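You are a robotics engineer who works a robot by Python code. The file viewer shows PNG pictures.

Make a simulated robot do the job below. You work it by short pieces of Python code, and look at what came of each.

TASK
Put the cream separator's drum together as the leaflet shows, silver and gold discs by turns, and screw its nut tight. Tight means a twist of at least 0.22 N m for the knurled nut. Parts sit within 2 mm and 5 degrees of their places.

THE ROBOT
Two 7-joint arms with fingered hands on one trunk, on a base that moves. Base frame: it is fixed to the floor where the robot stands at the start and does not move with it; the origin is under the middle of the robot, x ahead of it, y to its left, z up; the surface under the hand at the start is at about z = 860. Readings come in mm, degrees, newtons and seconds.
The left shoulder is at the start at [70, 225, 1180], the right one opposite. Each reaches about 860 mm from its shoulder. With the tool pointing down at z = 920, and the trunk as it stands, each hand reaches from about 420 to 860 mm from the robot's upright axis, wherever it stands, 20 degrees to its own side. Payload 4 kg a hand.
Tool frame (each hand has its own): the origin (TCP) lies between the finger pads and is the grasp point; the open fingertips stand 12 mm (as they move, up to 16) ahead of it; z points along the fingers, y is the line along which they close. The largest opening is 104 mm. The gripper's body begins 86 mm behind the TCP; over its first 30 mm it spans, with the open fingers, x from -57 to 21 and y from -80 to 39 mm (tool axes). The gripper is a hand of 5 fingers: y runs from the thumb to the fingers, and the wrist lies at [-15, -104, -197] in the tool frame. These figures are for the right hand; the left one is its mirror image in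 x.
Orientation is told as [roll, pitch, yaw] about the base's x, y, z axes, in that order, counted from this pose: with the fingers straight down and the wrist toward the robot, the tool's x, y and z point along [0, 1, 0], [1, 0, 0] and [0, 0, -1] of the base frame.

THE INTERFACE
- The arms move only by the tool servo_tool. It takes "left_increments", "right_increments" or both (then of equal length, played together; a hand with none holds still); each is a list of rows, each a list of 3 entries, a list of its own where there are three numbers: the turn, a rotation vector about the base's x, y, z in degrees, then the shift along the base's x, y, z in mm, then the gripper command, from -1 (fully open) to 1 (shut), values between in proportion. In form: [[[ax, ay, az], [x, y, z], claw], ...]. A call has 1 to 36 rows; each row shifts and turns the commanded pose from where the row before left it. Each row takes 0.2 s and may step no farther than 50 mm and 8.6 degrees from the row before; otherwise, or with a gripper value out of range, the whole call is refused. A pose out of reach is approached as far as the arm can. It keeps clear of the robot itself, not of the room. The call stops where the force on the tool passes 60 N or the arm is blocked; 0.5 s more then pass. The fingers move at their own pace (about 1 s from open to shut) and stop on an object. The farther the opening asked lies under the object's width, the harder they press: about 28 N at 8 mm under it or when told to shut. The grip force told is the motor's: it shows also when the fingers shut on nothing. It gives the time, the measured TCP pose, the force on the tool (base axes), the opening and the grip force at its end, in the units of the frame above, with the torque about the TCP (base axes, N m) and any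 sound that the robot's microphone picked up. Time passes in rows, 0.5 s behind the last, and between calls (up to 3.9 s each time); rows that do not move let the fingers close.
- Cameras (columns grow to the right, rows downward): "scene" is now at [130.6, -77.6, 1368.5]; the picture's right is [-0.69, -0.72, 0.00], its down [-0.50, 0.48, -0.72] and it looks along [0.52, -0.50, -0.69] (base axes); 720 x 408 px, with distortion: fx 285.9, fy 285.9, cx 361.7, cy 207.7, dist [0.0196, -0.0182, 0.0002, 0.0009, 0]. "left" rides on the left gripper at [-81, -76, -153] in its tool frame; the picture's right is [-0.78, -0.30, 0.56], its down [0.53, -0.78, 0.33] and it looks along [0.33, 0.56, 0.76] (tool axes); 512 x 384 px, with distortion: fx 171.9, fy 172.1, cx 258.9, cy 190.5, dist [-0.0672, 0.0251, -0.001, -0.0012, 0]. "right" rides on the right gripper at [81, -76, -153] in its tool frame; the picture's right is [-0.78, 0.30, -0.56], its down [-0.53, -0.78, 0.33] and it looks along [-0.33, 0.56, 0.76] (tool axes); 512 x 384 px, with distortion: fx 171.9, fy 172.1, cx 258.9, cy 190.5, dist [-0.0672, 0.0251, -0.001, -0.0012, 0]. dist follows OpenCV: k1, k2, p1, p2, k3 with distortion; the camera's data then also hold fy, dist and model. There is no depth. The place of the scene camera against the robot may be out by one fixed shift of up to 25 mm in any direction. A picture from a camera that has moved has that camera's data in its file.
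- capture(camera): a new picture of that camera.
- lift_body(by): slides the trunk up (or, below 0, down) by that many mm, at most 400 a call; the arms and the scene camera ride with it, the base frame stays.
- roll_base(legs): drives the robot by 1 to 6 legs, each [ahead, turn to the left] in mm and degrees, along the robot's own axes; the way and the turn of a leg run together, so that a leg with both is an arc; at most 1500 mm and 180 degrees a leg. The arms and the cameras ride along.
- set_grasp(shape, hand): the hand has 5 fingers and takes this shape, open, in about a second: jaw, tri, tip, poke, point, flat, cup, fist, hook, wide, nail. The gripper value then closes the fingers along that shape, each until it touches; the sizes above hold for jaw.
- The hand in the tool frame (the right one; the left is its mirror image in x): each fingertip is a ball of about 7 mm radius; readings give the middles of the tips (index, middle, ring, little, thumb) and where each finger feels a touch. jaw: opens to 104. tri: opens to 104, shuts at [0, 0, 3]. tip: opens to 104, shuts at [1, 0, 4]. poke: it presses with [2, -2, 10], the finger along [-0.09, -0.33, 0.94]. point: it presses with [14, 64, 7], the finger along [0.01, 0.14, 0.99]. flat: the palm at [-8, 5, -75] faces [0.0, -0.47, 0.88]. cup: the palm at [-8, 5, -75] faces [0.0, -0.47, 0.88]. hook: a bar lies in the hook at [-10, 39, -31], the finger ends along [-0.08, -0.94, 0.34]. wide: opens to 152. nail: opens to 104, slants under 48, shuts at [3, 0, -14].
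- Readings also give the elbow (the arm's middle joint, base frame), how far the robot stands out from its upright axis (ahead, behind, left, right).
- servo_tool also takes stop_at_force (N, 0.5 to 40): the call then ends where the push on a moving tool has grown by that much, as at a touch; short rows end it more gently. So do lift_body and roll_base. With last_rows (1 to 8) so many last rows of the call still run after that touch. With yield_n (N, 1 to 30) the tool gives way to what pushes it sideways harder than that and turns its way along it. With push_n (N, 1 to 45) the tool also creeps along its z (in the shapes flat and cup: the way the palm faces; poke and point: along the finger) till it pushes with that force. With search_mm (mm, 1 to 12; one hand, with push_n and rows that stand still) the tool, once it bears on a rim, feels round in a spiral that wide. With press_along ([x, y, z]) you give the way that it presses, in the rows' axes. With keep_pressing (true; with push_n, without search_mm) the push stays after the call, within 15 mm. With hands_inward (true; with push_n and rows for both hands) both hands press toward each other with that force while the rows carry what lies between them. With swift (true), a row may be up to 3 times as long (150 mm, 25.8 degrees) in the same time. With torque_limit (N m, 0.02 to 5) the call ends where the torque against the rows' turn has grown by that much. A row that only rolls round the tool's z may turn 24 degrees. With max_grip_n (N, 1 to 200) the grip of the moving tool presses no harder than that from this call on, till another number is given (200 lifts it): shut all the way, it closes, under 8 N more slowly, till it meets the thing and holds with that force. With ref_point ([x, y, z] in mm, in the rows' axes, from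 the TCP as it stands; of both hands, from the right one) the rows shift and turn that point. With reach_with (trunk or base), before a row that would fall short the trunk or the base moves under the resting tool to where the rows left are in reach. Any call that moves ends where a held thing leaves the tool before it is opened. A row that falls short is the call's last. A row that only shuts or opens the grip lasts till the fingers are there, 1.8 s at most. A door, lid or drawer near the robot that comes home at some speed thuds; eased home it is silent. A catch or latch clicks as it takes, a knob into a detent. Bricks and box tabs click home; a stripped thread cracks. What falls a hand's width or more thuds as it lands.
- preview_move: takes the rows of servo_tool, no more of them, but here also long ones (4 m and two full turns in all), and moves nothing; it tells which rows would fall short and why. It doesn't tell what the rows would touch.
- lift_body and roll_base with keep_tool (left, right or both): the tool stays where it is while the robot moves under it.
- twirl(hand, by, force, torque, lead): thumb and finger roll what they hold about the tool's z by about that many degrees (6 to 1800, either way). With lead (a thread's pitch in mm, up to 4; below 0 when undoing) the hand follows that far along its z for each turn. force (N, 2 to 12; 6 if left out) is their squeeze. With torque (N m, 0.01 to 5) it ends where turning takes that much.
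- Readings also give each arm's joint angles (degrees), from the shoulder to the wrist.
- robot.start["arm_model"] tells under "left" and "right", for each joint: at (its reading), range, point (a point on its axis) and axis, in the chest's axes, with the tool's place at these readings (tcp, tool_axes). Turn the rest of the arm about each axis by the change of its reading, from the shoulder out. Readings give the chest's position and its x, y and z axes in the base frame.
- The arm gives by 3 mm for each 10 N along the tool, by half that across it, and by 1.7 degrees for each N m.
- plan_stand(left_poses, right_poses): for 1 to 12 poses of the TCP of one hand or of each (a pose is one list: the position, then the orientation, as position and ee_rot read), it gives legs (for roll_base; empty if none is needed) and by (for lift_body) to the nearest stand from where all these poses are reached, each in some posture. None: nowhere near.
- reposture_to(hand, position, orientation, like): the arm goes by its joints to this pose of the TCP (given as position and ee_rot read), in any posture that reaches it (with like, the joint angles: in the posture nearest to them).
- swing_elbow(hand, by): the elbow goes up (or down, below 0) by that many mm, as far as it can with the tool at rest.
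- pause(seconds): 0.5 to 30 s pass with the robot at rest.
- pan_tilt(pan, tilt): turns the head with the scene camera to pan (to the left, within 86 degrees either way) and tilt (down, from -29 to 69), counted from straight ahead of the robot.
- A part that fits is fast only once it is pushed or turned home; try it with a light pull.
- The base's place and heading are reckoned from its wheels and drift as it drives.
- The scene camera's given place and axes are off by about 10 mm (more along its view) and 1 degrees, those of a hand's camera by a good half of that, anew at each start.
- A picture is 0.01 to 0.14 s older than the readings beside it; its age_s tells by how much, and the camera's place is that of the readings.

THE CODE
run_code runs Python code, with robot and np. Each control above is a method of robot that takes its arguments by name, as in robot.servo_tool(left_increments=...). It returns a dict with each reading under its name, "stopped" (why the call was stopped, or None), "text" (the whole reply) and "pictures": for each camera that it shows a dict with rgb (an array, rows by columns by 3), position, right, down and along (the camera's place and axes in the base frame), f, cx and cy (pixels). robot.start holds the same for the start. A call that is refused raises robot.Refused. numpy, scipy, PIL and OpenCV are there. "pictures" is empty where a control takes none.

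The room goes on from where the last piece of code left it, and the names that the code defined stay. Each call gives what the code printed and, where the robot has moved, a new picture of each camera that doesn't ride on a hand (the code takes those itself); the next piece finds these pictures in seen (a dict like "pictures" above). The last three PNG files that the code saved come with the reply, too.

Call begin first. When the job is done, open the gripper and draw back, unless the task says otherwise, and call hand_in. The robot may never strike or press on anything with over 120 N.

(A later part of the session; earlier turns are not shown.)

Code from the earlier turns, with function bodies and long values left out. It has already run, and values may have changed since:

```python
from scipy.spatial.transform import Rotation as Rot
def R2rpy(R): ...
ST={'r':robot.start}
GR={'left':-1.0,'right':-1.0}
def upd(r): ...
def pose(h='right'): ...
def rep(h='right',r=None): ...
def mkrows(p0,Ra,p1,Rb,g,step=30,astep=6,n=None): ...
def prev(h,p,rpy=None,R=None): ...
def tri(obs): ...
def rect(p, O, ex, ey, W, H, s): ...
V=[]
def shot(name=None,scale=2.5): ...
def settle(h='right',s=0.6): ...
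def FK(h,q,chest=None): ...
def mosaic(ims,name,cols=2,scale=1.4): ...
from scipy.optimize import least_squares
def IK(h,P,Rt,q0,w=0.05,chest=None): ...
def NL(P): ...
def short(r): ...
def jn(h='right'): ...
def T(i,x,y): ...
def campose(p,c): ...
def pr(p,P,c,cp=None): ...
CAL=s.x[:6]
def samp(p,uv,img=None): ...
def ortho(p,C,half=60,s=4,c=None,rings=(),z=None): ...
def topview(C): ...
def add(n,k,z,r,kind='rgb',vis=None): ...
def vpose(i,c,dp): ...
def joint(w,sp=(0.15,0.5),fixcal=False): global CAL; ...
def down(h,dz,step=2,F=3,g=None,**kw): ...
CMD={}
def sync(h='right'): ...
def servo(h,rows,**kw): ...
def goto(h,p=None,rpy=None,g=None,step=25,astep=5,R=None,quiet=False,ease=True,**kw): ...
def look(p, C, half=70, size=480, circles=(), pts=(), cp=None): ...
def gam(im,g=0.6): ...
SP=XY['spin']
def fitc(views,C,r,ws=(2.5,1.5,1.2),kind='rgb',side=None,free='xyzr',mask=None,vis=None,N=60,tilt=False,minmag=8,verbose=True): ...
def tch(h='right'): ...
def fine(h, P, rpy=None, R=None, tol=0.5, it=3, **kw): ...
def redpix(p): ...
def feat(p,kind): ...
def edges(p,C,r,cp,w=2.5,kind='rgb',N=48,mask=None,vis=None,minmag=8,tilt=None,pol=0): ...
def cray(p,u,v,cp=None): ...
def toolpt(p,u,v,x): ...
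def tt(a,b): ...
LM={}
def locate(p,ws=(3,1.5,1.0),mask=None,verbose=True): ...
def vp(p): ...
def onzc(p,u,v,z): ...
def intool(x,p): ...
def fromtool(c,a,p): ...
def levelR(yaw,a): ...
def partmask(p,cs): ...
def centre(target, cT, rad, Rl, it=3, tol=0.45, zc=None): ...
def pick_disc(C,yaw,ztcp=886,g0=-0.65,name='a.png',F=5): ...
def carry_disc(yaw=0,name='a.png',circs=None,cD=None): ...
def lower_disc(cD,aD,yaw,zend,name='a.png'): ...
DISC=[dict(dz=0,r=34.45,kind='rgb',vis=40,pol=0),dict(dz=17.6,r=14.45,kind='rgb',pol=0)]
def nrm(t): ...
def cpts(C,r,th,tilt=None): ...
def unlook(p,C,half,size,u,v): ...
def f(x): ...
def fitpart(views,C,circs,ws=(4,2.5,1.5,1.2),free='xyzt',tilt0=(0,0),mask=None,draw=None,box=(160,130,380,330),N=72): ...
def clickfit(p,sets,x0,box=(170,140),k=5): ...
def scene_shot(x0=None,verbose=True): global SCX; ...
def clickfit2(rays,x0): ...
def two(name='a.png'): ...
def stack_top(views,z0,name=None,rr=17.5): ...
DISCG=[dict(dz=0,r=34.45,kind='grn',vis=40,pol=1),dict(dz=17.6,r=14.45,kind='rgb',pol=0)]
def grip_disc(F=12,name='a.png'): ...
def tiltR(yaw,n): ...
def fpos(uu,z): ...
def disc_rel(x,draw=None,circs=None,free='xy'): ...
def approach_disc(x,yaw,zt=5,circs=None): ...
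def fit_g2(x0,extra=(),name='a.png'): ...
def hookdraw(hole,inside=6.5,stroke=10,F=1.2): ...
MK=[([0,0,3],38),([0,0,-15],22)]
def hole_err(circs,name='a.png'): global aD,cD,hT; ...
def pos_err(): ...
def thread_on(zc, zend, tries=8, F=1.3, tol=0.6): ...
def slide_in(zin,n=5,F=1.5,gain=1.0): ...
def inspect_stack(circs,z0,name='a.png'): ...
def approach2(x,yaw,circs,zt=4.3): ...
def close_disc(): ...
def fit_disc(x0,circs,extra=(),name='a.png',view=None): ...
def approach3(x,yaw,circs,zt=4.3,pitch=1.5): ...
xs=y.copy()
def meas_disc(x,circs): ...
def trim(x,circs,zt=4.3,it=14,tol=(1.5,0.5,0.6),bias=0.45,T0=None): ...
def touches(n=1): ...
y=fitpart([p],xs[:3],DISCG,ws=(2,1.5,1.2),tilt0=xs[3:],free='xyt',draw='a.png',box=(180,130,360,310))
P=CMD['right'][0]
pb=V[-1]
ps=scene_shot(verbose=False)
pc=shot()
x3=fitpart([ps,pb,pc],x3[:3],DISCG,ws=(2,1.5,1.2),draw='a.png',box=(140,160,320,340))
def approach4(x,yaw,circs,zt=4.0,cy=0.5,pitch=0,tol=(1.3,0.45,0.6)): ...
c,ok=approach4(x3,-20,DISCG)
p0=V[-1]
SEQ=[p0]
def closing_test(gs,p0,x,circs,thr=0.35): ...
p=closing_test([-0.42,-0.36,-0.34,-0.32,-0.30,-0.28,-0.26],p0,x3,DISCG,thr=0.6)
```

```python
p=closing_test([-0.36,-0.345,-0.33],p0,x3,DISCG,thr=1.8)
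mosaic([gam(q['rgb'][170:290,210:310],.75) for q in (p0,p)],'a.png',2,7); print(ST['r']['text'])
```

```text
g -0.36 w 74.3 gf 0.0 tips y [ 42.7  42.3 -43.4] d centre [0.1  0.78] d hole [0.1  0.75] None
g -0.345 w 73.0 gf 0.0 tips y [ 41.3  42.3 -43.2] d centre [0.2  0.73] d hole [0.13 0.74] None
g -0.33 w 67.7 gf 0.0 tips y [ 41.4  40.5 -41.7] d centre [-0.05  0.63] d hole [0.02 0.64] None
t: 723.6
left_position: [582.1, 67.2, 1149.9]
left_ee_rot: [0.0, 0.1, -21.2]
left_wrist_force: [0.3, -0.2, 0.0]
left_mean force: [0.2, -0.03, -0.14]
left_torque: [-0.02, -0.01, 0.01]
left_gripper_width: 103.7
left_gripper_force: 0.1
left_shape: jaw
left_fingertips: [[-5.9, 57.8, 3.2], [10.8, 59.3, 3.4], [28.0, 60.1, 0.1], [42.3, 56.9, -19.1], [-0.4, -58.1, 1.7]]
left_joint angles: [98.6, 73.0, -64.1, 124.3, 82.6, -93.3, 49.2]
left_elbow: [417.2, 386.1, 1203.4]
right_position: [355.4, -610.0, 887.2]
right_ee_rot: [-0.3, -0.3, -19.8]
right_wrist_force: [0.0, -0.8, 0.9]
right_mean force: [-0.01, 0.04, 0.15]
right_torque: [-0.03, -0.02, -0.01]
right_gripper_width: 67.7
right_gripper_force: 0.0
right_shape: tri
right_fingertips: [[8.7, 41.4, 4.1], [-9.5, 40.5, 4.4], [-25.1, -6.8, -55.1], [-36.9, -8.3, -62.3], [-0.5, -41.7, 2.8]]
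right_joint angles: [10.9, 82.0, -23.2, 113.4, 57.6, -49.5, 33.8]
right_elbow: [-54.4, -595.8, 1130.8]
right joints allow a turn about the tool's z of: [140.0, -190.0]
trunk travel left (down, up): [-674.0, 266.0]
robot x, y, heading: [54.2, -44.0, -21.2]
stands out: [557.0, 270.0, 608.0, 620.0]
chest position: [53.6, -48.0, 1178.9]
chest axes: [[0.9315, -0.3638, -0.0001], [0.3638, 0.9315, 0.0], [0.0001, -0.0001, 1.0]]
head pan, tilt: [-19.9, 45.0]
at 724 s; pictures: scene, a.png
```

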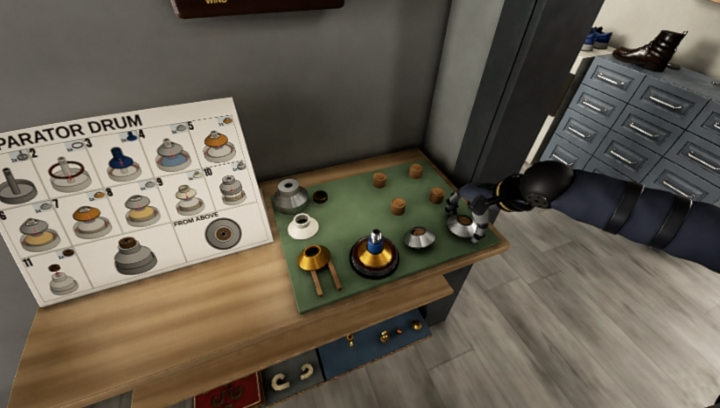

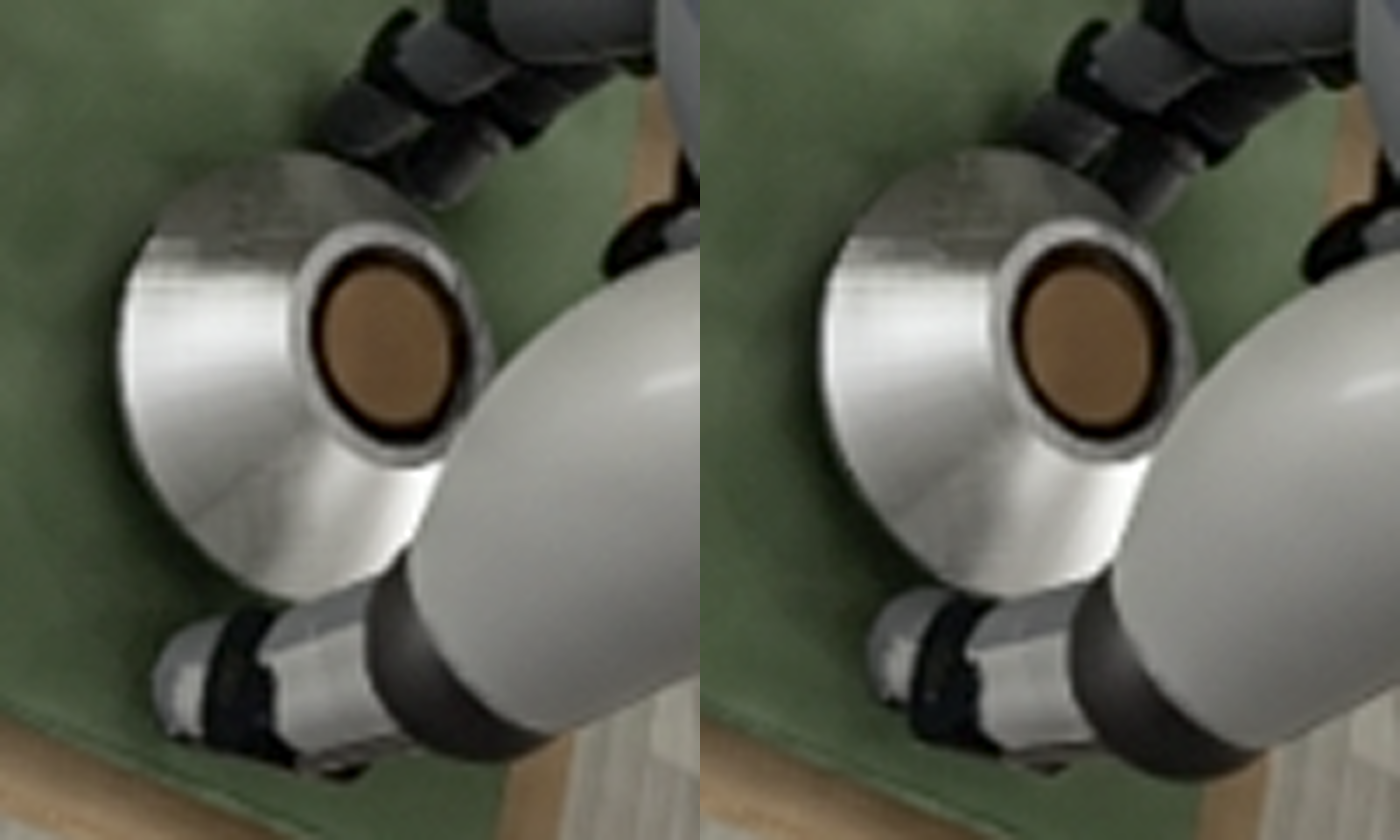

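```python
p=closing_test([-0.315,-0.30,-0.285,-0.27,-0.255,-0.24],p0,x3,DISCG,thr=1.5)
mosaic([gam(q['rgb'][170:290,210:310],.75) for q in (p0,p)],'a.png',2,7)
```

```text
g -0.315 w 67.8 gf 0.0 tips y [ 41.4  40.5 -43.5] d centre [0.06 0.52] d hole [0.07 0.6 ] None
g -0.3 w 66.4 gf 0.1 tips y [ 41.4  40.5 -42.1] d centre [0.13 0.68] d hole [0.07 0.63] None
g -0.285 w 66.4 gf 0.1 tips y [ 41.4  40.5 -42.1] d centre [0.09 0.64] d hole [0.07 0.62] None
g -0.27 w 66.4 gf 0.0 tips y [ 41.4  40.5 -42.1] d centre [0.04 0.58] d hole [0.07 0.62] None
g -0.255 w 64.8 gf 0.0 tips y [ 40.   39.6 -40.6] d centre [0.17 0.73] d hole [0.22 0.79] None
g -0.24 w 65.7 gf 0.1 tips y [ 40.   39.6 -40.6] d centre [0.31 0.42] d hole [0.23 0.44] [None, None, None, None, [1.2, -32.5, 2.9]]
at 729 s; pictures: scene, a.png
```

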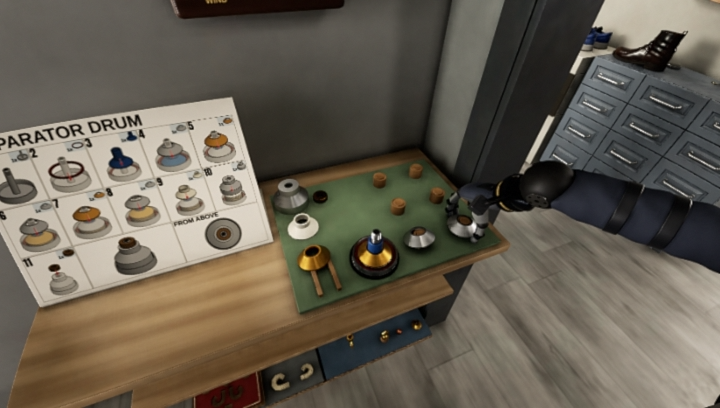

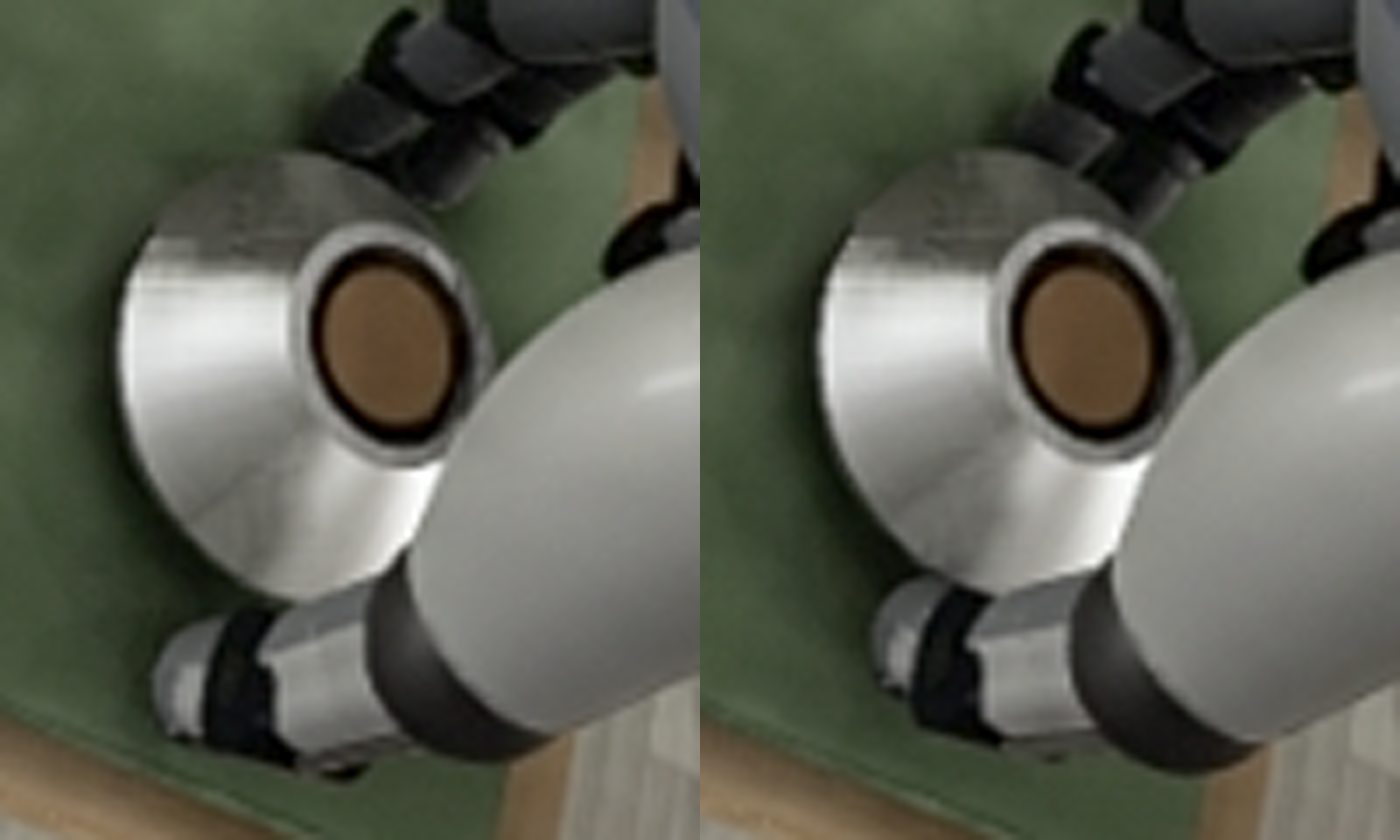

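```python
p=closing_test([-0.225,-0.21,-0.195,-0.18],p0,x3,DISCG,thr=1.5)
mosaic([gam(q['rgb'][170:290,210:310],.75) for q in (p0,p)],'a.png',2,7)
```

```text
g -0.225 w 64.0 gf 1.1 tips y [ 39.7  39.2 -40. ] d centre [0.35 0.38] d hole [0.23 0.23] [[7.0, 33.1, 2.6], [-7.2, 32.7, 2.4], None, None, [0.9, -33.5, 3.4]]
g -0.21 w 63.3 gf 1.7 tips y [ 39.7  39.2 -40. ] d centre [0.49 0.42] d hole [0.4  0.33] [[7.7, 33.0, 3.4], [-6.5, 32.6, 3.1], None, None, [1.5, -33.1, 2.3]]
g -0.195 w 63.4 gf 3.2 tips y [ 39.7  37.5 -40.6] d centre [0.21 0.21] d hole [0.13 0.13] [[6.4, 32.8, 3.1], [-8.0, 32.8, 3.8], None, None, [1.5, -34.2, 3.1]]
g -0.18 w 62.6 gf 4.1 tips y [ 38.4  37.5 -39.4] d centre [0.31 0.44] d hole [0.11 0.19] [[8.0, 33.1, 2.7], [-8.0, 32.8, 3.0], None, None, [0.9, -33.3, 3.2]]
at 733 s; pictures: scene, a.png
```

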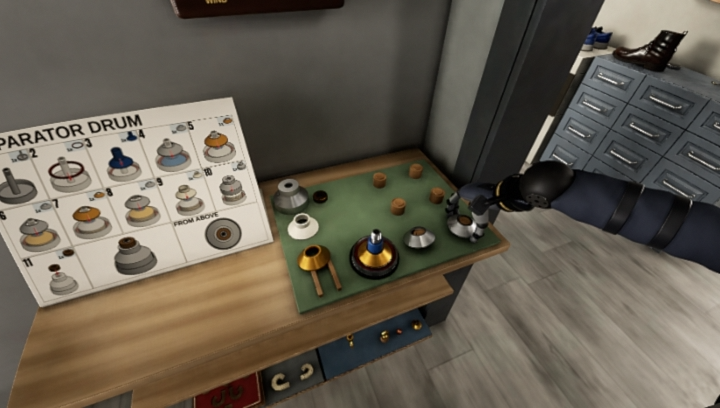

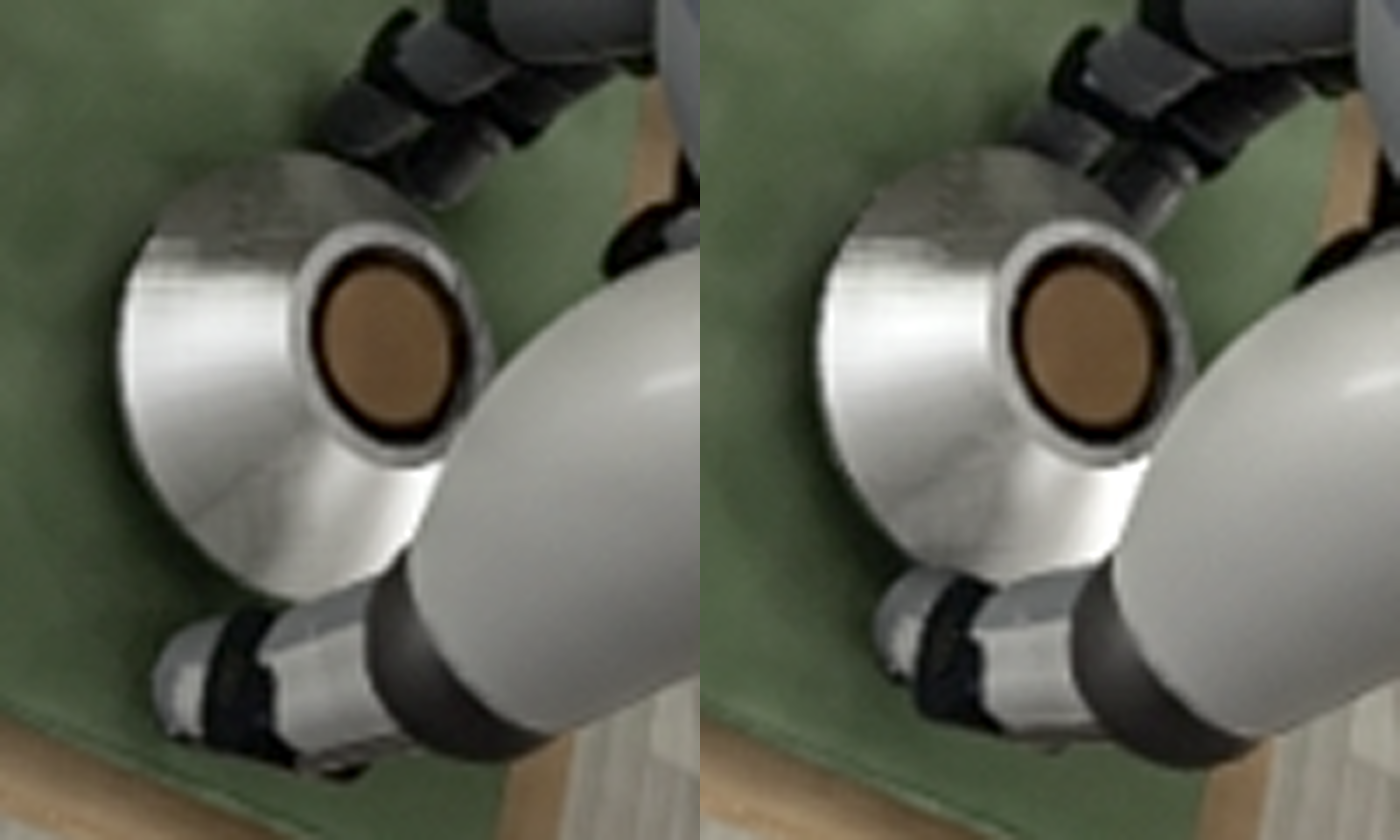

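```python
def firm(gs,F=9):
    for g in gs:
        r=servo('right',[[[0,0,0],[0,0,0],g]]*3,max_grip_n=F); print(g,r['right_gripper_width'],r['right_gripper_force'],r.get('right_touch'),r['stopped'])
        if r['stopped'] or r['right_gripper_width']<59.5: return False
        if r['right_gripper_force']>F-1.2: return True
    return True
ok=firm([-0.16,-0.14,-0.12,-0.10])
if ok:
    LM.pop('s3_rim'); LM.pop('s3_peg')
    P=CMD['right'][0]
    goto('right',P+[0,0,7],step=1.5,stop_at_force=3); tch()
    goto('right',[P[0],P[1],922],step=6); tch()
    goto('right',[P[0]+15,P[1]+10,975],step=15,quiet=True)
    goto('right',[*SP,975],[0,0,0],step=18,astep=4); settle(); tch(); jn()
    p=shot(); locate(p,mask=partmask(p,MK))
    cD=np.array([0.7,0.5,3.6])
    y=fitpart([p],p['tcp_true']+p['Rt_true']@cD,DISC,ws=(2.5,1.5,1.2),draw='a.png',box=(150,130,360,310),free='xyt'); cD,aD=intool(y,p); print(cD.round(1),aD.round(3),(cD+16*aD).round(2))
```

```text
-0.16 53.6 1.3 [[8.1, 36.8, -13.9], None, None, None, [1.2, -28.9, 1.1]] None
at 734 s; pictures: scene
```

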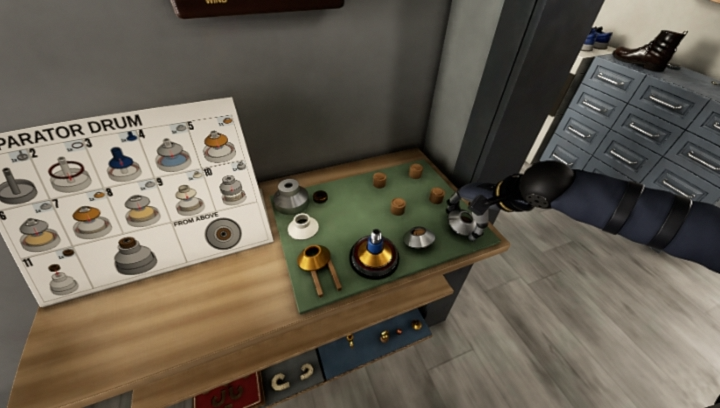

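```python
settle(); rep(); tch(); p=shot(); locate(p); ps=scene_shot()
P3=np.array([356.8,-609.3,901.5])
y3=fitpart([ps,p],[357,-610,890],DISCG,ws=(6,4,3,2,1.5,1.2),tilt0=(0.25,-0.08),draw='a.png',box=(180,130,360,310))
n=nrm(y3[3:]); print('hole',(y3[:3]+17.6*n-P3).round(1),n)
mosaic([gam(look(q,[*P3[:2],890],55,700),.75) for q in (ps,p)],'b.png',2,1)
```

```text
right t 734.9 pos [355.3, -610.1, 887.1] rot [-0.3, -0.3, -19.9] F [0.4, 0.3, -0.3] T [0.0, 0.02, 0.02] w 54.5 gf 0.7 stop None
   tips [[8.6, 35.6, 4.8], [-9.5, 32.5, 3.8], [-24.8, -6.8, -58.6], [-35.7, -8.0, -64.8], [-0.4, -35.8, 3.1]] ['right_mean force: [-0.23, 0.22, -0.04]', 'right_touch: [[8.3, 35.8, -12.7], -, -, -, [0.6, -29.2, 1.0]]']
locate [ 0.02  0.01  0.01  0.1   0.62 -0.27] n 19 med 0.11
scene [ -1.   -0.3  -0.3   2.6 -10.4  -9.6] 213 0.18
part [ 360.4 -610.4  889.7] rel axis [ -68.8 -204.9] tilt [16.   5.7] n 136 med 0.15
hole [-1.2 -2.8  5. ] [-0.27365007 -0.09474     0.95715201]
at 735 s; pictures: scene, a.png, b.png
```

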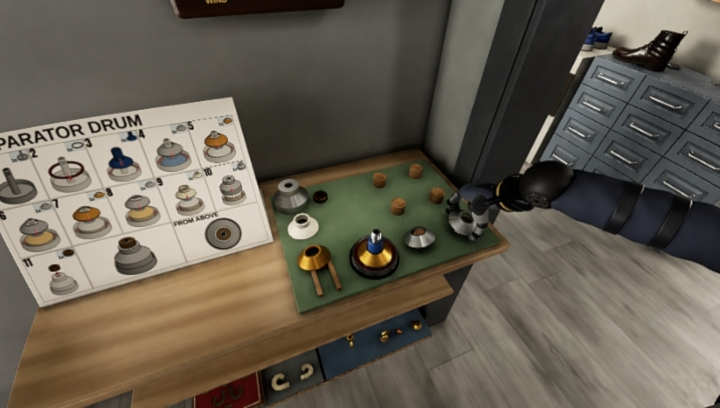

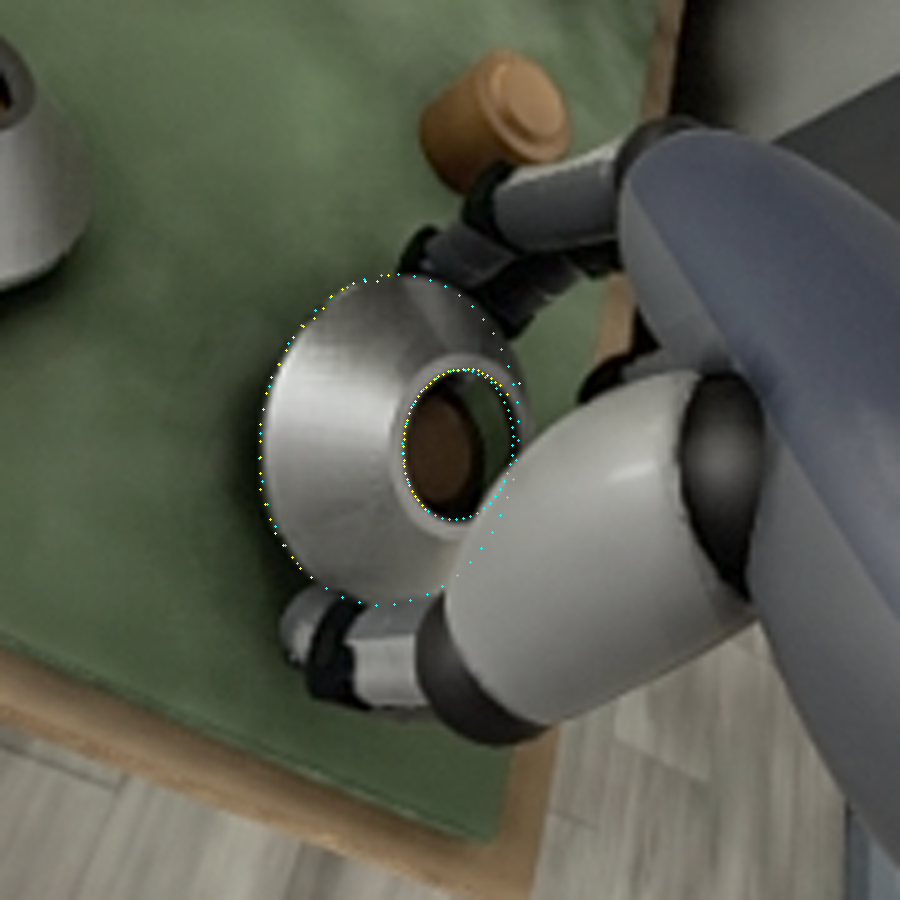

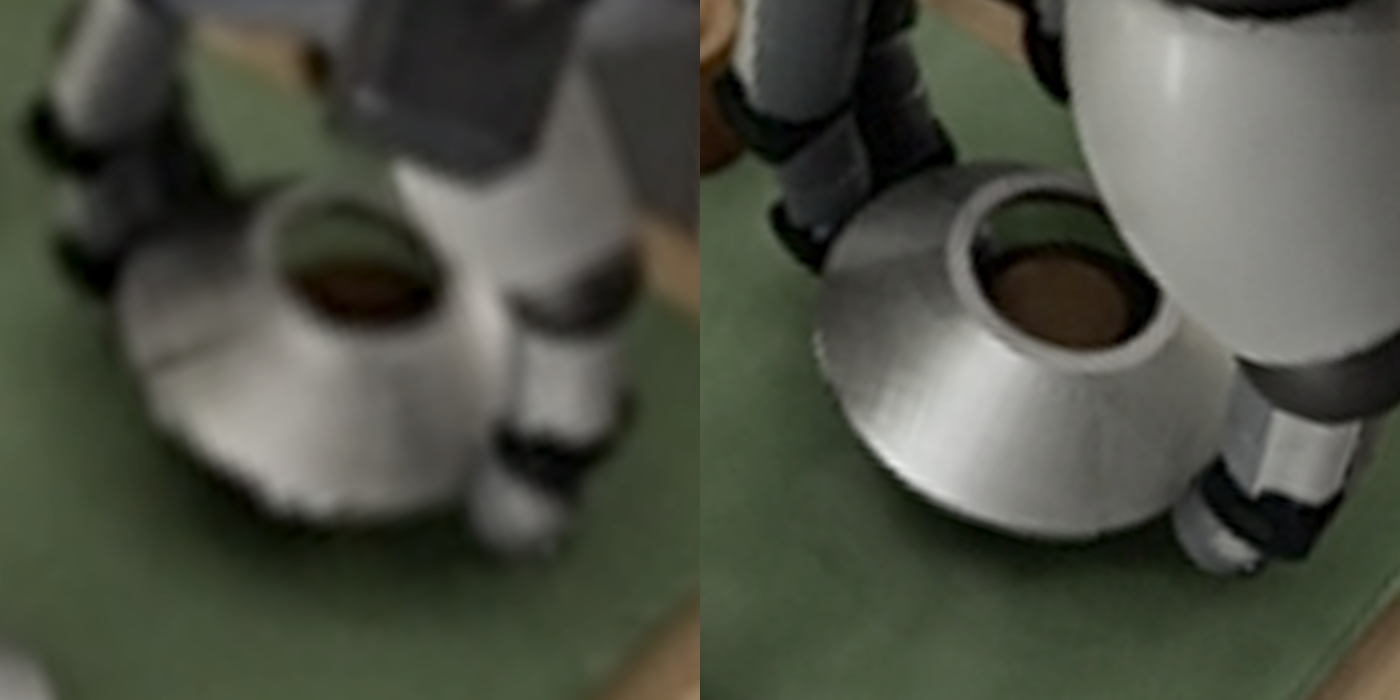

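```python
for g in (-0.19,-0.22,-0.26,-0.32):
    r=servo('right',[[[0,0,0],[0,0,0],g]]*3,max_grip_n=6); print(g,r['right_gripper_width'],r['right_gripper_force'],r.get('right_touch'),r['stopped'])
servo('right',[[[0,0,0],[0,0,0],g] for g in (-0.4,-0.5,-0.5)])
settle(); p=shot(); p['cp']=p0['cp']; ps=scene_shot()
y3=fitpart([ps,p],[357,-610,884],DISCG,ws=(4,3,2,1.5,1.2),tilt0=(0,0),draw='a.png',box=(180,130,360,310))
n=nrm(y3[3:]); print('hole',(y3[:3]+17.6*n-P3).round(1),n)
```

```text
-0.19 61.1 0.0 None None
-0.22 62.6 0.1 None None
-0.26 64.0 0.2 None None
-0.32 68.3 0.1 None None
scene [ -1.1   0.1  -0.2   4.9 -11.1  -6.2] 235 0.17
part [ 356.  -611.8  883.5] rel axis [ -73.1 -206.3] tilt [1.5 1.3] n 158 med 0.28
hole [-1.2 -2.9 -0.5] [-0.02682703 -0.02334233  0.99936752]
at 741 s; pictures: scene, a.png
```

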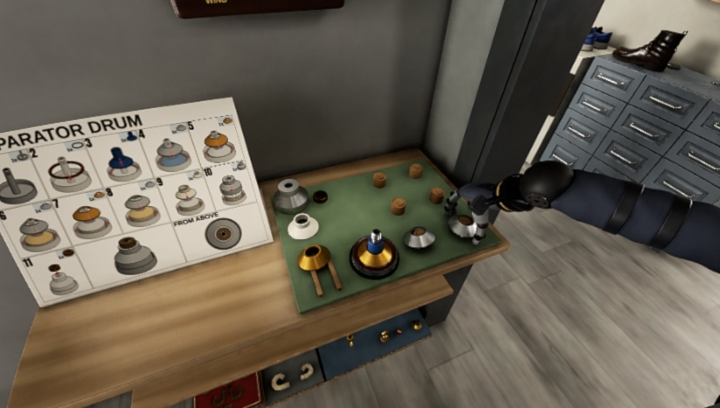

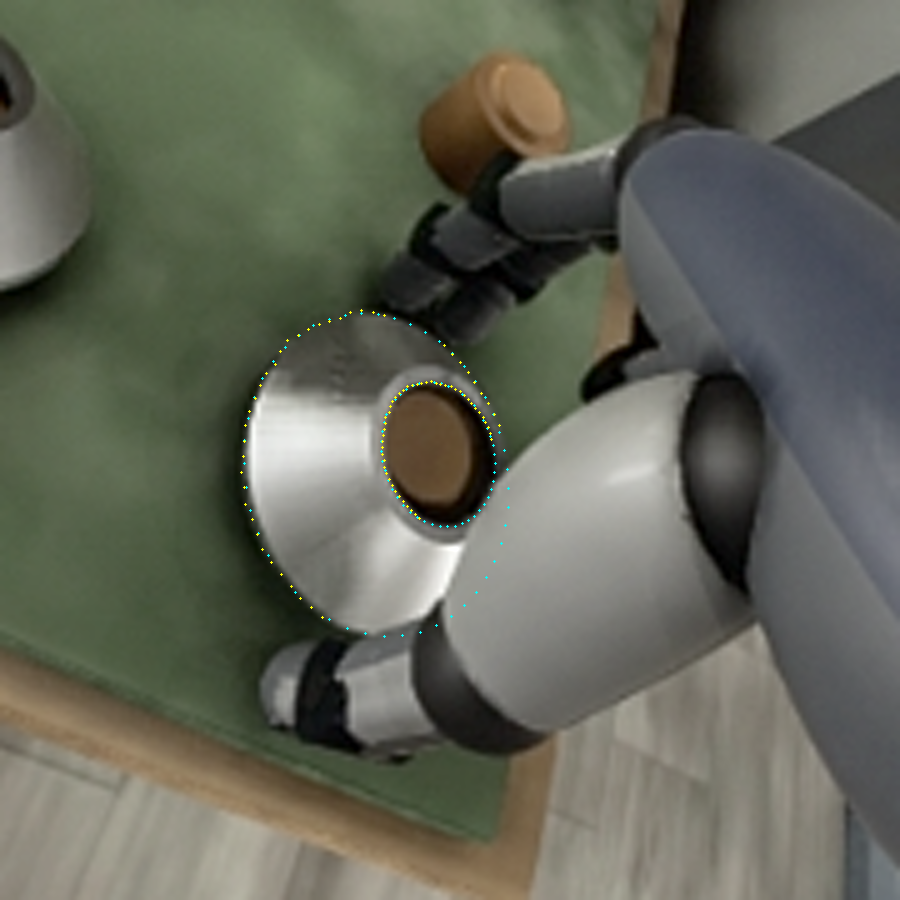

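```python
x3=np.r_[y3[:2],883.7,0,0]
P,R=CMD['right']; R2=R@Rot.from_rotvec([-0.4,0,0],degrees=True).as_matrix()
Tt=x3[:3]-R2@np.array([0,0,5.0])
goto('right',Tt,R=R2,step=1,quiet=True)
c,ok=trim(x3,DISCG,5.0,it=25,bias=-0.9,tol=(1.3,0.6,0.4)); print(c,ok); rep(); tch()
```

```text
in tool [ 1.3 -0.8  4.5] e [ 1.3 -1.7 -0.5]
  in tool [0.  0.3 4.1] e [ 0.  -0.6 -0.9]
  in tool [0.5 1.4 4.5] e [ 0.5  0.5 -0.5]
  in tool [0.3 1.6 5. ] e [ 0.3  0.7 -0. ]
  in tool [1.  1.5 4.6] e [ 1.   0.6 -0.4]
  in tool [-0.6 -0.7  4.3] e [-0.6 -1.6 -0.7]
  in tool [-0.4  0.5  3.8] e [-0.4 -0.4 -1.2]
  in tool [0.2 0.8 6.1] e [ 0.2 -0.1  1.1]
  in tool [2.3 1.1 4.8] e [ 2.3  0.2 -0.2]
  in tool [ 1.  -0.1  3.4] e [ 1.  -1.  -1.6]
  in tool [1.  0.  3.6] e [ 1.  -0.9 -1.4]
  in tool [-0.6 -0.2  4.9] e [-0.6 -1.1 -0.1]
  in tool [-0.7  0.1  5.1] e [-0.7 -0.8  0.1]
  in tool [-2.4  0.4  6.1] e [-2.4 -0.5  1.1]
  in tool [-1.8  1.7  5.2] e [-1.8  0.8  0.2]
  in tool [1.5 1.3 5.7] e [1.5 0.4 0.7]
  in tool [1.1 1.8 5.2] e [1.1 0.9 0.2]
  in tool [-0.7  0.1  5.4] e [-0.7 -0.8  0.4]
  in tool [1.1 0.8 4.4] e [ 1.1 -0.1 -0.6]
  in tool [1.  0.9 4.5] e [ 1.  -0.  -0.5]
  in tool [0.2 2.4 4.9] e [ 0.2  1.5 -0.1]
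  in tool [-0.6  2.2  6.2] e [-0.6  1.3  1.2]
  in tool [-1.   1.9  6.3] e [-1.   1.   1.3]
  in tool [1.9 1.8 6.1] e [1.9 0.9 1.1]
  in tool [-1.6  1.3  6.3] e [-1.6  0.4  1.3]
  in tool [-1.2  0.9  5.5] e [-1.2  0.   0.5]
[-1.22031284  0.94258852  5.46175522] False
right t 773.4 pos [354.7, -610.1, 891.0] rot [-0.3, -0.4, -19.9] F [0.2, -0.8, -0.1] T [0.0, 0.0, 0.0] w 77.6 gf 0.0 stop None
   tips [[9.3, 45.6, 3.4], [-9.3, 46.2, 3.1], [-24.6, -6.8, -55.4], [-36.3, -8.6, -61.6], [-0.1, -47.1, 3.4]] ['right_mean force: [0.25, 0.33, 0.22]']
at 773 s; pictures: scene
```

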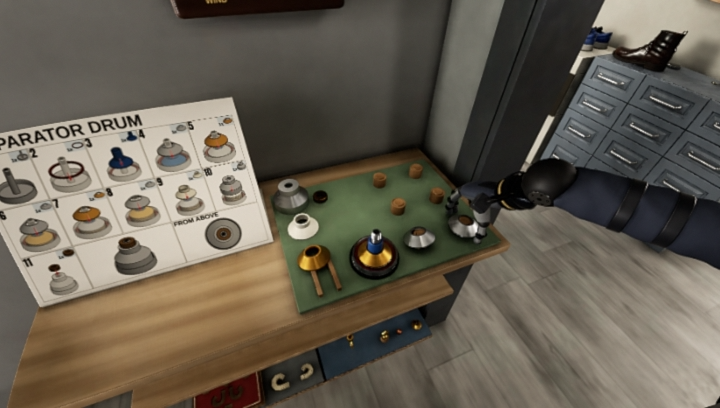

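```python
def creep(g0,gend=-0.19,dg=0.018,F=9,target=1.3):
    g=g0
    while g<gend:
        g+=dg; r=servo('right',[[[0,0,0],[0,0,0],round(g,3)]]*2,max_grip_n=F)
        t=r.get('right_touch')
        if t or g>-0.27: print(round(g,3),r['right_gripper_width'],r['right_gripper_force'],t,r['stopped'])
        if r['stopped'] or r['right_gripper_force']>target: break
    return r
p0=V[-1]
r=creep(-0.5)
print(touches(4)); tch()
p=shot(); mosaic([gam(q['rgb'][170:290,210:310],.75) for q in (p0,p)],'a.png',2,7)
```

```text
-0.266 66.5 0.1 None None
-0.248 65.4 0.1 None None
-0.23 64.8 0.1 None None
-0.212 64.4 0.0 None None
-0.194 61.5 1.0 [[7.4, 32.3, 5.6], [-8.0, 34.5, 6.9], None, None, [-1.4, -32.7, 5.6]] None
-0.176 62.0 0.1 [[7.8, 33.4, 5.4], [-8.8, 33.2, 7.8], None, None, [-1.9, -32.8, 5.1]] None
code128:5: RuntimeWarning: Mean of empty slice
  return np.nanmean(np.array(T,float),0)[[0,1,4]].round(1)
[[  7.6  33.    6.1]
 [ -7.9  32.8   7.2]
 [ -1.1 -33.2   4.1]]
   tips [[9.1, 37.6, 3.1], [-9.1, 37.7, 3.6], [-25.0, -7.0, -61.3], [-36.4, -6.7, -67.3], [-0.6, -39.2, 2.6]] ['right_mean force: [0.28, 0.22, 2.14]', 'right_touch: [[7.8, 33.0, 6.0], [-8.1, 33.6, 7.0], -, -, [-1.8, -32.8, 4.0]]']
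at 787 s; pictures: scene, a.png
```

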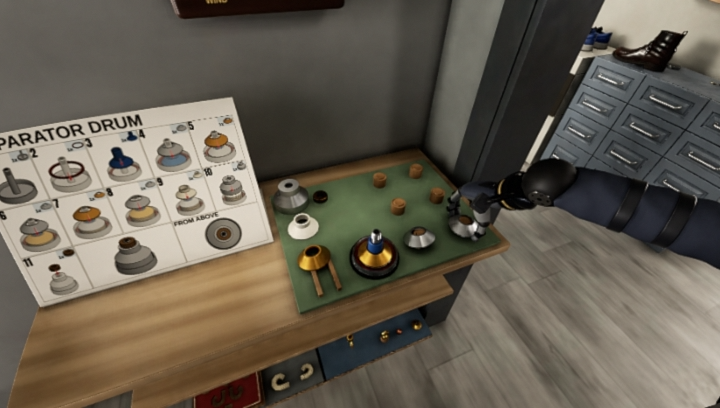

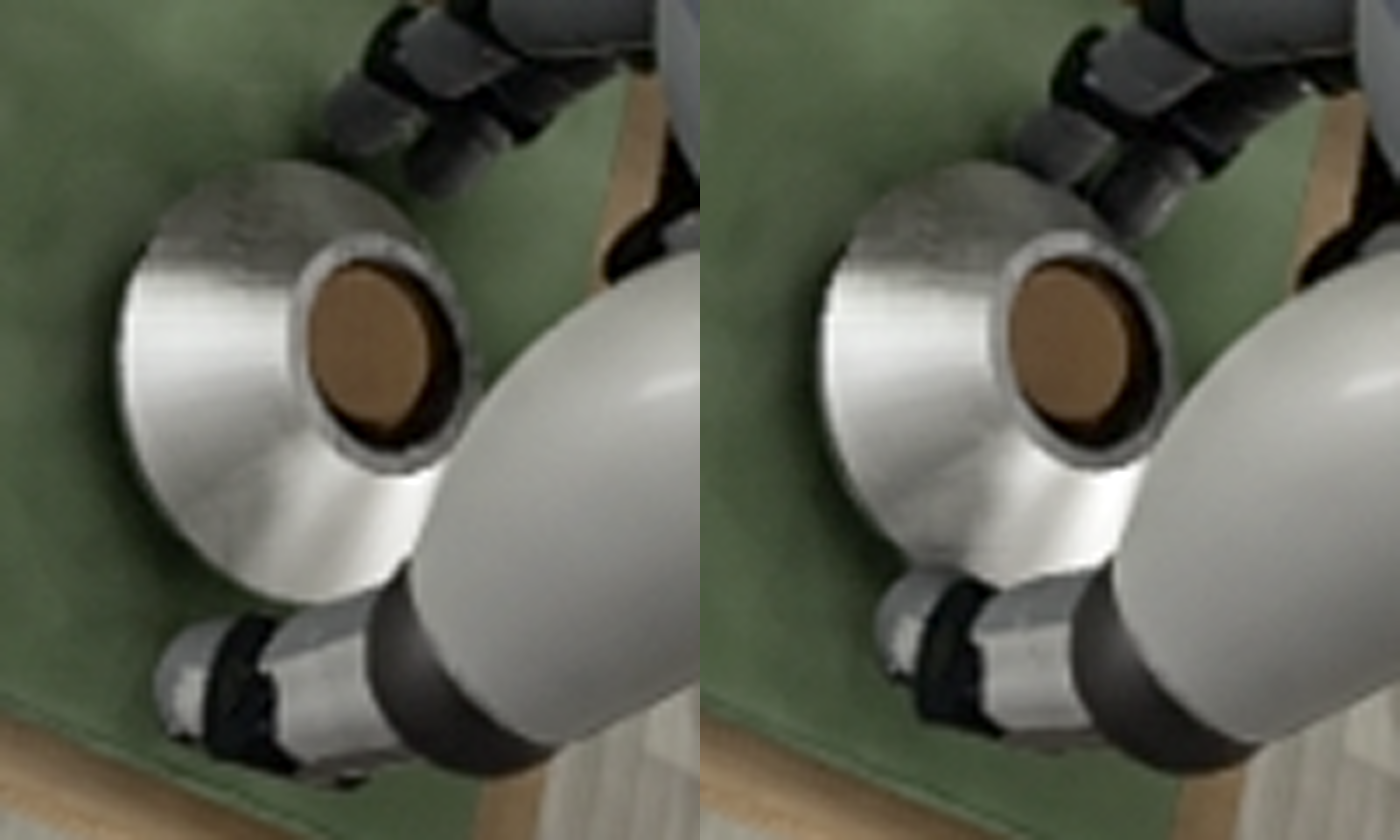

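```python
servo('right',[[[0,0,0],[0,0,0],g] for g in (-0.3,-0.4,-0.5,-0.5)]); settle()
pref=shot()
from scipy.ndimage import binary_dilation, gaussian_filter, map_coordinates
def rays(p,uv):
    # numeric inverse through the model: use a coarse table on the plane z
    pass
def relmove(pref,p,z=880,half=260):
    cp=campose(pref,CAL); o=cp[0]
    g=np.arange(-half,half,1.2); xx,yy=np.meshgrid(g,g); W=np.c_[xx.ravel()+pref['tcp'][0],yy.ravel()+pref['tcp'][1],np.full(xx.size,z)]
    fwd=((W-o)@np.array(pref['along'])); W=W[fwd>60]
    uv=pr(pref,W,None,cp); ok=(uv[:,0]>8)&(uv[:,0]<503)&(uv[:,1]>8)&(uv[:,1]<375); W,uv=W[ok],uv[ok]
    _,idx=np.unique(uv.astype(int)@[1,1000],return_index=True); W,uv=W[idx],uv[idx]
    im=pref['rgb'].astype(float); gr=(im[...,1]>im[...,0]*1.1)&(im[...,1]>im[...,2]*1.1)&(im[...,1]>30)
    hm=binary_dilation(partmask(pref,[([0,0,3],62),([0,0,-40],62)])>0,iterations=4)
    m=binary_dilation(gr,iterations=3)&~hm
    fa=gaussian_filter(np.log(im+15),(0.8,0.8,0)); fb=gaussian_filter(np.log(p['rgb'].astype(float)+15),(0.8,0.8,0))
    fa=fa-gaussian_filter(fa,(4,4,0)); fb=fb-gaussian_filter(fb,(4,4,0))
    gm=np.linalg.norm(np.stack(np.gradient(fa,axis=(0,1))),axis=(0,3))
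    ii=uv.astype(int); ok=m[ii[:,1],ii[:,0]]&(gm[ii[:,1],ii[:,0]]>0.04); W,uv=W[ok],uv[ok]
    S=lambda f,u: np.concatenate([map_coordinates(f[...,c],[u[:,1],u[:,0]],order=1) for c in range(3)])
    a=S(fa,uv)
    s=least_squares(lambda t:S(fb,pr(pref,W-(t-10),None,cp))-a,p['tcp']-pref['tcp']+10,loss='soft_l1',f_scale=0.03,diff_step=1e-3)
    return s.x-10,len(W)
print('ref vs before closing',relmove(pref,p0))
for q in V[-14:-3]: print(relmove(pref,q)[0].round(2),(q['tcp']-pref['tcp']).round(1))
print('first grip',relmove(pref,SEQ[0]))
```

```text
ref vs before closing (array([0.15869633, 0.28720307, 0.53934009]), 4431)
[ 0.21  0.38 -0.69] [ 0.7  0.  -2.3]
[-0.43 -0.39  0.11] [ 0.  -0.6 -0.3]
[0.4  0.24 0.08] [ 0.6 -0.6 -0.8]
[ 0.39  0.18 -1.13] [ 1.4  0.6 -1.9]
[ 0.5  0.1 -0.2] [ 1.4  0.5 -2.1]
[ 0.48  0.11 -0.26] [ 1.4  0.5 -2.1]
[-1.18 -0.35 -0.11] [ 0.1  0.6 -1. ]
[-0.27 -1.2  -0.06] [-0.1 -0.5 -0.9]
[ 0.04 -0.85  0.03] [ 0.2 -0.1 -0.8]
[-0.59 -0.34  0.63] [-0.2 -0.6  0.2]
[0.2  0.29 0.63] [0.9 0.9 0. ]
first grip (array([ 1.27939184,  0.54156587, -4.31279425]), 4431)
at 790 s; pictures: scene
```

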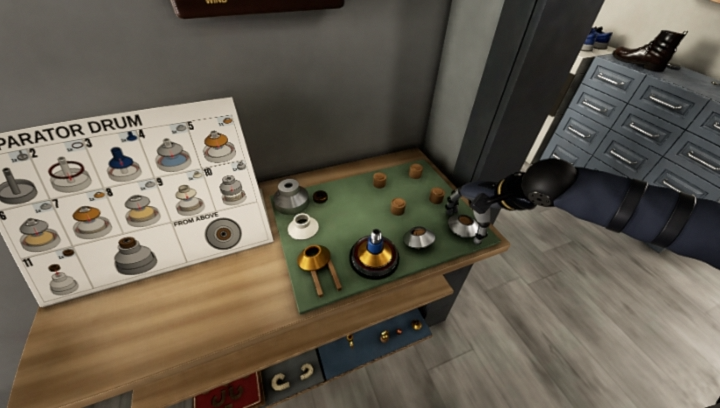

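```python
LM.pop('s3_rim',None); LM.pop('s3_peg',None)
import io,contextlib
def quiet(f,*a,**k):
    with contextlib.redirect_stdout(io.StringIO()): return f(*a,**k)
REF=[SEQ[0]]
def meas_disc(x,circs):
    settle(); p=shot()
    if REF[0] is None: locate(p,verbose=False)
    else:
        t,_=relmove(REF[0],p); p['cp']=(REF[0]['cp'][0]+t,REF[0]['cp'][1])
    yy=quiet(fitpart,[p],x[:3],circs,ws=(2.5,1.5,1.2),tilt0=x[3:],free='xy')
    return intool(yy,p)[0]
print(meas_disc(x3,DISCG))
goto('right',CMD['right'][0]+[0,0,-2.3],step=1,quiet=True)
c,ok=trim(x3,DISCG,5.0,it=15,bias=-1.0,tol=(1.3,0.7,0.4)); print(c,ok); rep(); tch()
p0=V[-1]; y=fitpart([p0],x3[:3],DISCG,ws=(2,1.5,1.2),free='xyt',draw='a.png',box=(180,130,360,310)); print(intool(y,p0))
```

```text
[0.30719036 3.20687634 7.79902942]
  in tool [-1.3  1.9  3.9] e [-1.3  0.9 -1.1]
  in tool [0.3 2.1 5. ] e [0.3 1.1 0. ]
  in tool [0.4 2.1 5. ] e [ 0.4  1.1 -0. ]
  in tool [0.4 2.1 5. ] e [ 0.4  1.1 -0. ]
  in tool [ 0.6 -0.5  6. ] e [ 0.6 -1.5  1. ]
  in tool [-0.5  2.7  6. ] e [-0.5  1.7  1. ]
  in tool [-0.5  2.7  6. ] e [-0.5  1.7  1. ]
  in tool [-0.   0.5  6. ] e [-0.  -0.5  1. ]
  in tool [ 0.2 -0.6  5.4] e [ 0.2 -1.6  0.4]
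  in tool [ 0.6 -1.3  6.8] e [ 0.6 -2.3  1.8]
  in tool [ 0.5 -0.5  5.2] e [ 0.5 -1.5  0.2]
  in tool [-0.5  0.3  4.1] e [-0.5 -0.7 -0.9]
  in tool [ 1.6 -0.6  4.6] e [ 1.6 -1.6 -0.4]
  in tool [-0.4  0.7  7. ] e [-0.4 -0.3  2. ]
  in tool [2.9 0.9 4.3] e [ 2.9 -0.1 -0.7]
  in tool [3.  0.9 4.2] e [ 3.  -0.1 -0.8]
[3.00935778 0.88015289 4.22093518] False
right t 810.0 pos [355.2, -614.0, 887.3] rot [-0.3, -0.3, -20.0] F [-0.3, 0.7, 0.0] T [-0.01, -0.01, 0.0] w 75.8 gf 0.1 stop None
   tips [[8.9, 46.3, 2.5], [-9.5, 46.7, 4.4], [-25.5, -6.6, -55.9], [-35.2, -7.9, -62.4], [0.7, -46.9, 3.1]] ['right_mean force: [-0.14, -0.17, -0.15]']
part [ 356.4 -611.7  883.7] rel axis [ -72.8 -206.2] tilt [1.1 1.8] n 93 med 0.18
(array([3.43493305, 1.04451671, 4.21833203]), array([-0.04365621, -0.00558415, -0.99903101]))
at 810 s; pictures: scene, a.png
```

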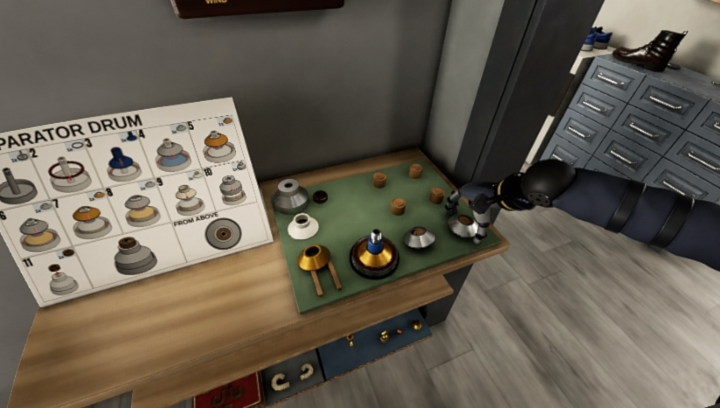

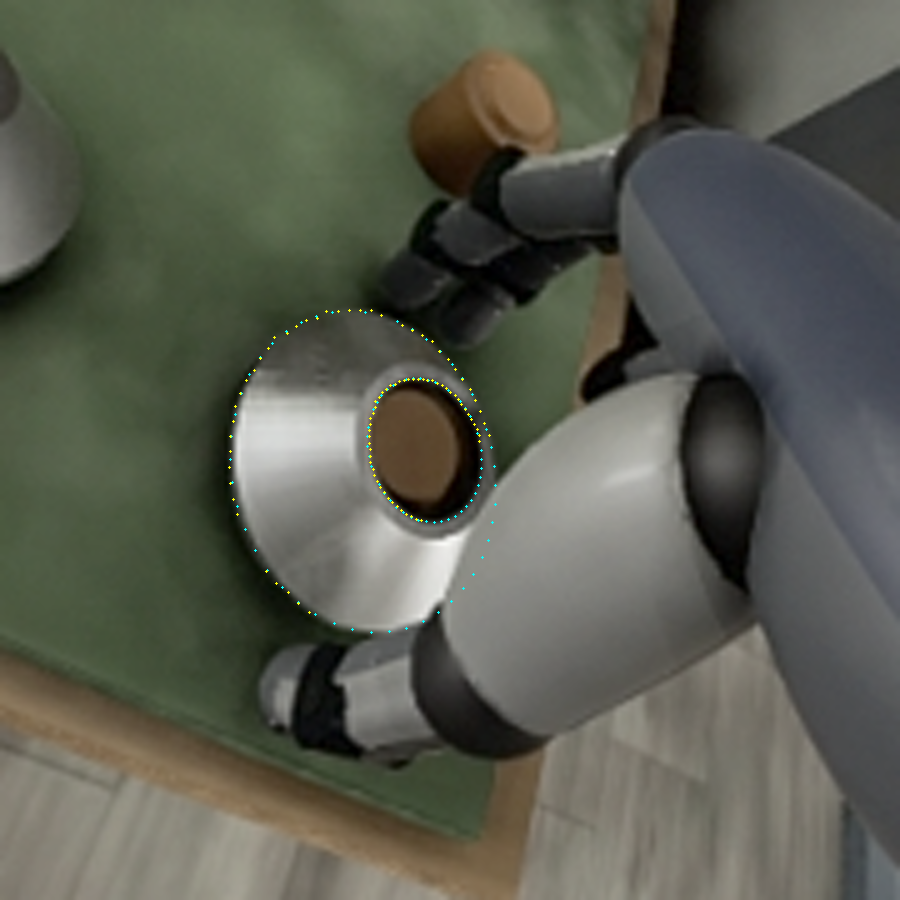

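```python
def trim(x,circs,zt=5.0,it=20,tol=(1.7,1.1,0.5),bias=-1.0,T0=None):
    Ts=[] if T0 is None else list(T0); last=None
    for i in range(it+1):
        c=meas_disc(x,circs); e=np.array([c[0]-0.5,c[1]+bias,c[2]-zt]); P,R=CMD['right']
        same=last is not None and np.linalg.norm(c-last)<0.35; last=c
        if not same: Ts.append(P+R@e)
        print('  in tool',c.round(1),'e',e.round(1),'read z',ST['r']['right_position'][2])
        if (abs(e)<tol).all(): return c,True
        if i==it: break
        d=np.mean(Ts,0)-P
        j=np.array([0,0,2.0 if same else 0.6])
        servo('right',[[[0,0,0],(d/2+j).tolist(),GR['right']],[[0,0,0],[0,0,0],GR['right']],[[0,0,0],(d/2-j).tolist(),GR['right']]])
    return c,False
P,R=CMD['right']
x3[3:]=[0.02,0.02]
c,ok=trim(x3,DISCG,T0=[P]*4); print(c,ok)
if ok:
    p0=V[-1]; r=creep(-0.5); print(touches(4)); tch()
    p=shot(); mosaic([gam(q['rgb'][170:290,210:310],.75) for q in (p0,p)],'a.png',2,7)
```

```text
in tool [3.4 1.1 4.2] e [ 2.9  0.1 -0.8] read z 887.3
  in tool [ 0.9 -0.5  5.8] e [ 0.4 -1.5  0.8] read z 889.2
  in tool [ 2.  -0.2  5. ] e [ 1.5 -1.2 -0. ] read z 888.7
  in tool [ 1.8 -0.2  5. ] e [ 1.3 -1.2  0. ] read z 888.7
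  in tool [-0.2 -0.2  4. ] e [-0.7 -1.2 -1. ] read z 887.7
  in tool [-0.3 -0.7  4.8] e [-0.8 -1.7 -0.2] read z 888.3
  in tool [ 0.  -0.6  4.8] e [-0.5 -1.6 -0.2] read z 888.3
  in tool [-0.3  1.2  5.9] e [-0.8  0.2  0.9] read z 888.7
  in tool [-0.3  1.2  5.9] e [-0.8  0.2  0.9] read z 888.7
  in tool [ 0.8 -0.2  5. ] e [ 0.3 -1.2  0. ] read z 889.0
  in tool [ 1.2 -0.2  4.5] e [ 0.7 -1.2 -0.5] read z 888.3
  in tool [-0.5 -0.3  6.5] e [-1.  -1.3  1.5] read z 889.2
  in tool [ 0.9 -0.7  5.1] e [ 0.4 -1.7  0.1] read z 888.2
  in tool [0.6 2.5 5.1] e [0.1 1.5 0.1] read z 888.3
  in tool [0.6 1.7 5.6] e [0.1 0.7 0.6] read z 889.1
  in tool [-1.   3.1  3.5] e [-1.5  2.1 -1.5] read z 886.6
  in tool [-0.9  3.3  3.5] e [-1.4  2.3 -1.5] read z 886.7
  in tool [0.9 2.7 6.4] e [0.4 1.7 1.4] read z 889.7
  in tool [1.7 1.9 4.3] e [ 1.2  0.9 -0.7] read z 888.5
  in tool [-0.1  3.   3.4] e [-0.6  2.  -1.6] read z 887.7
  in tool [0.6 2.5 4.6] e [ 0.1  1.5 -0.4] read z 888.9
[0.63357241 2.539786   4.64044607] False
at 839 s; pictures: scene
```

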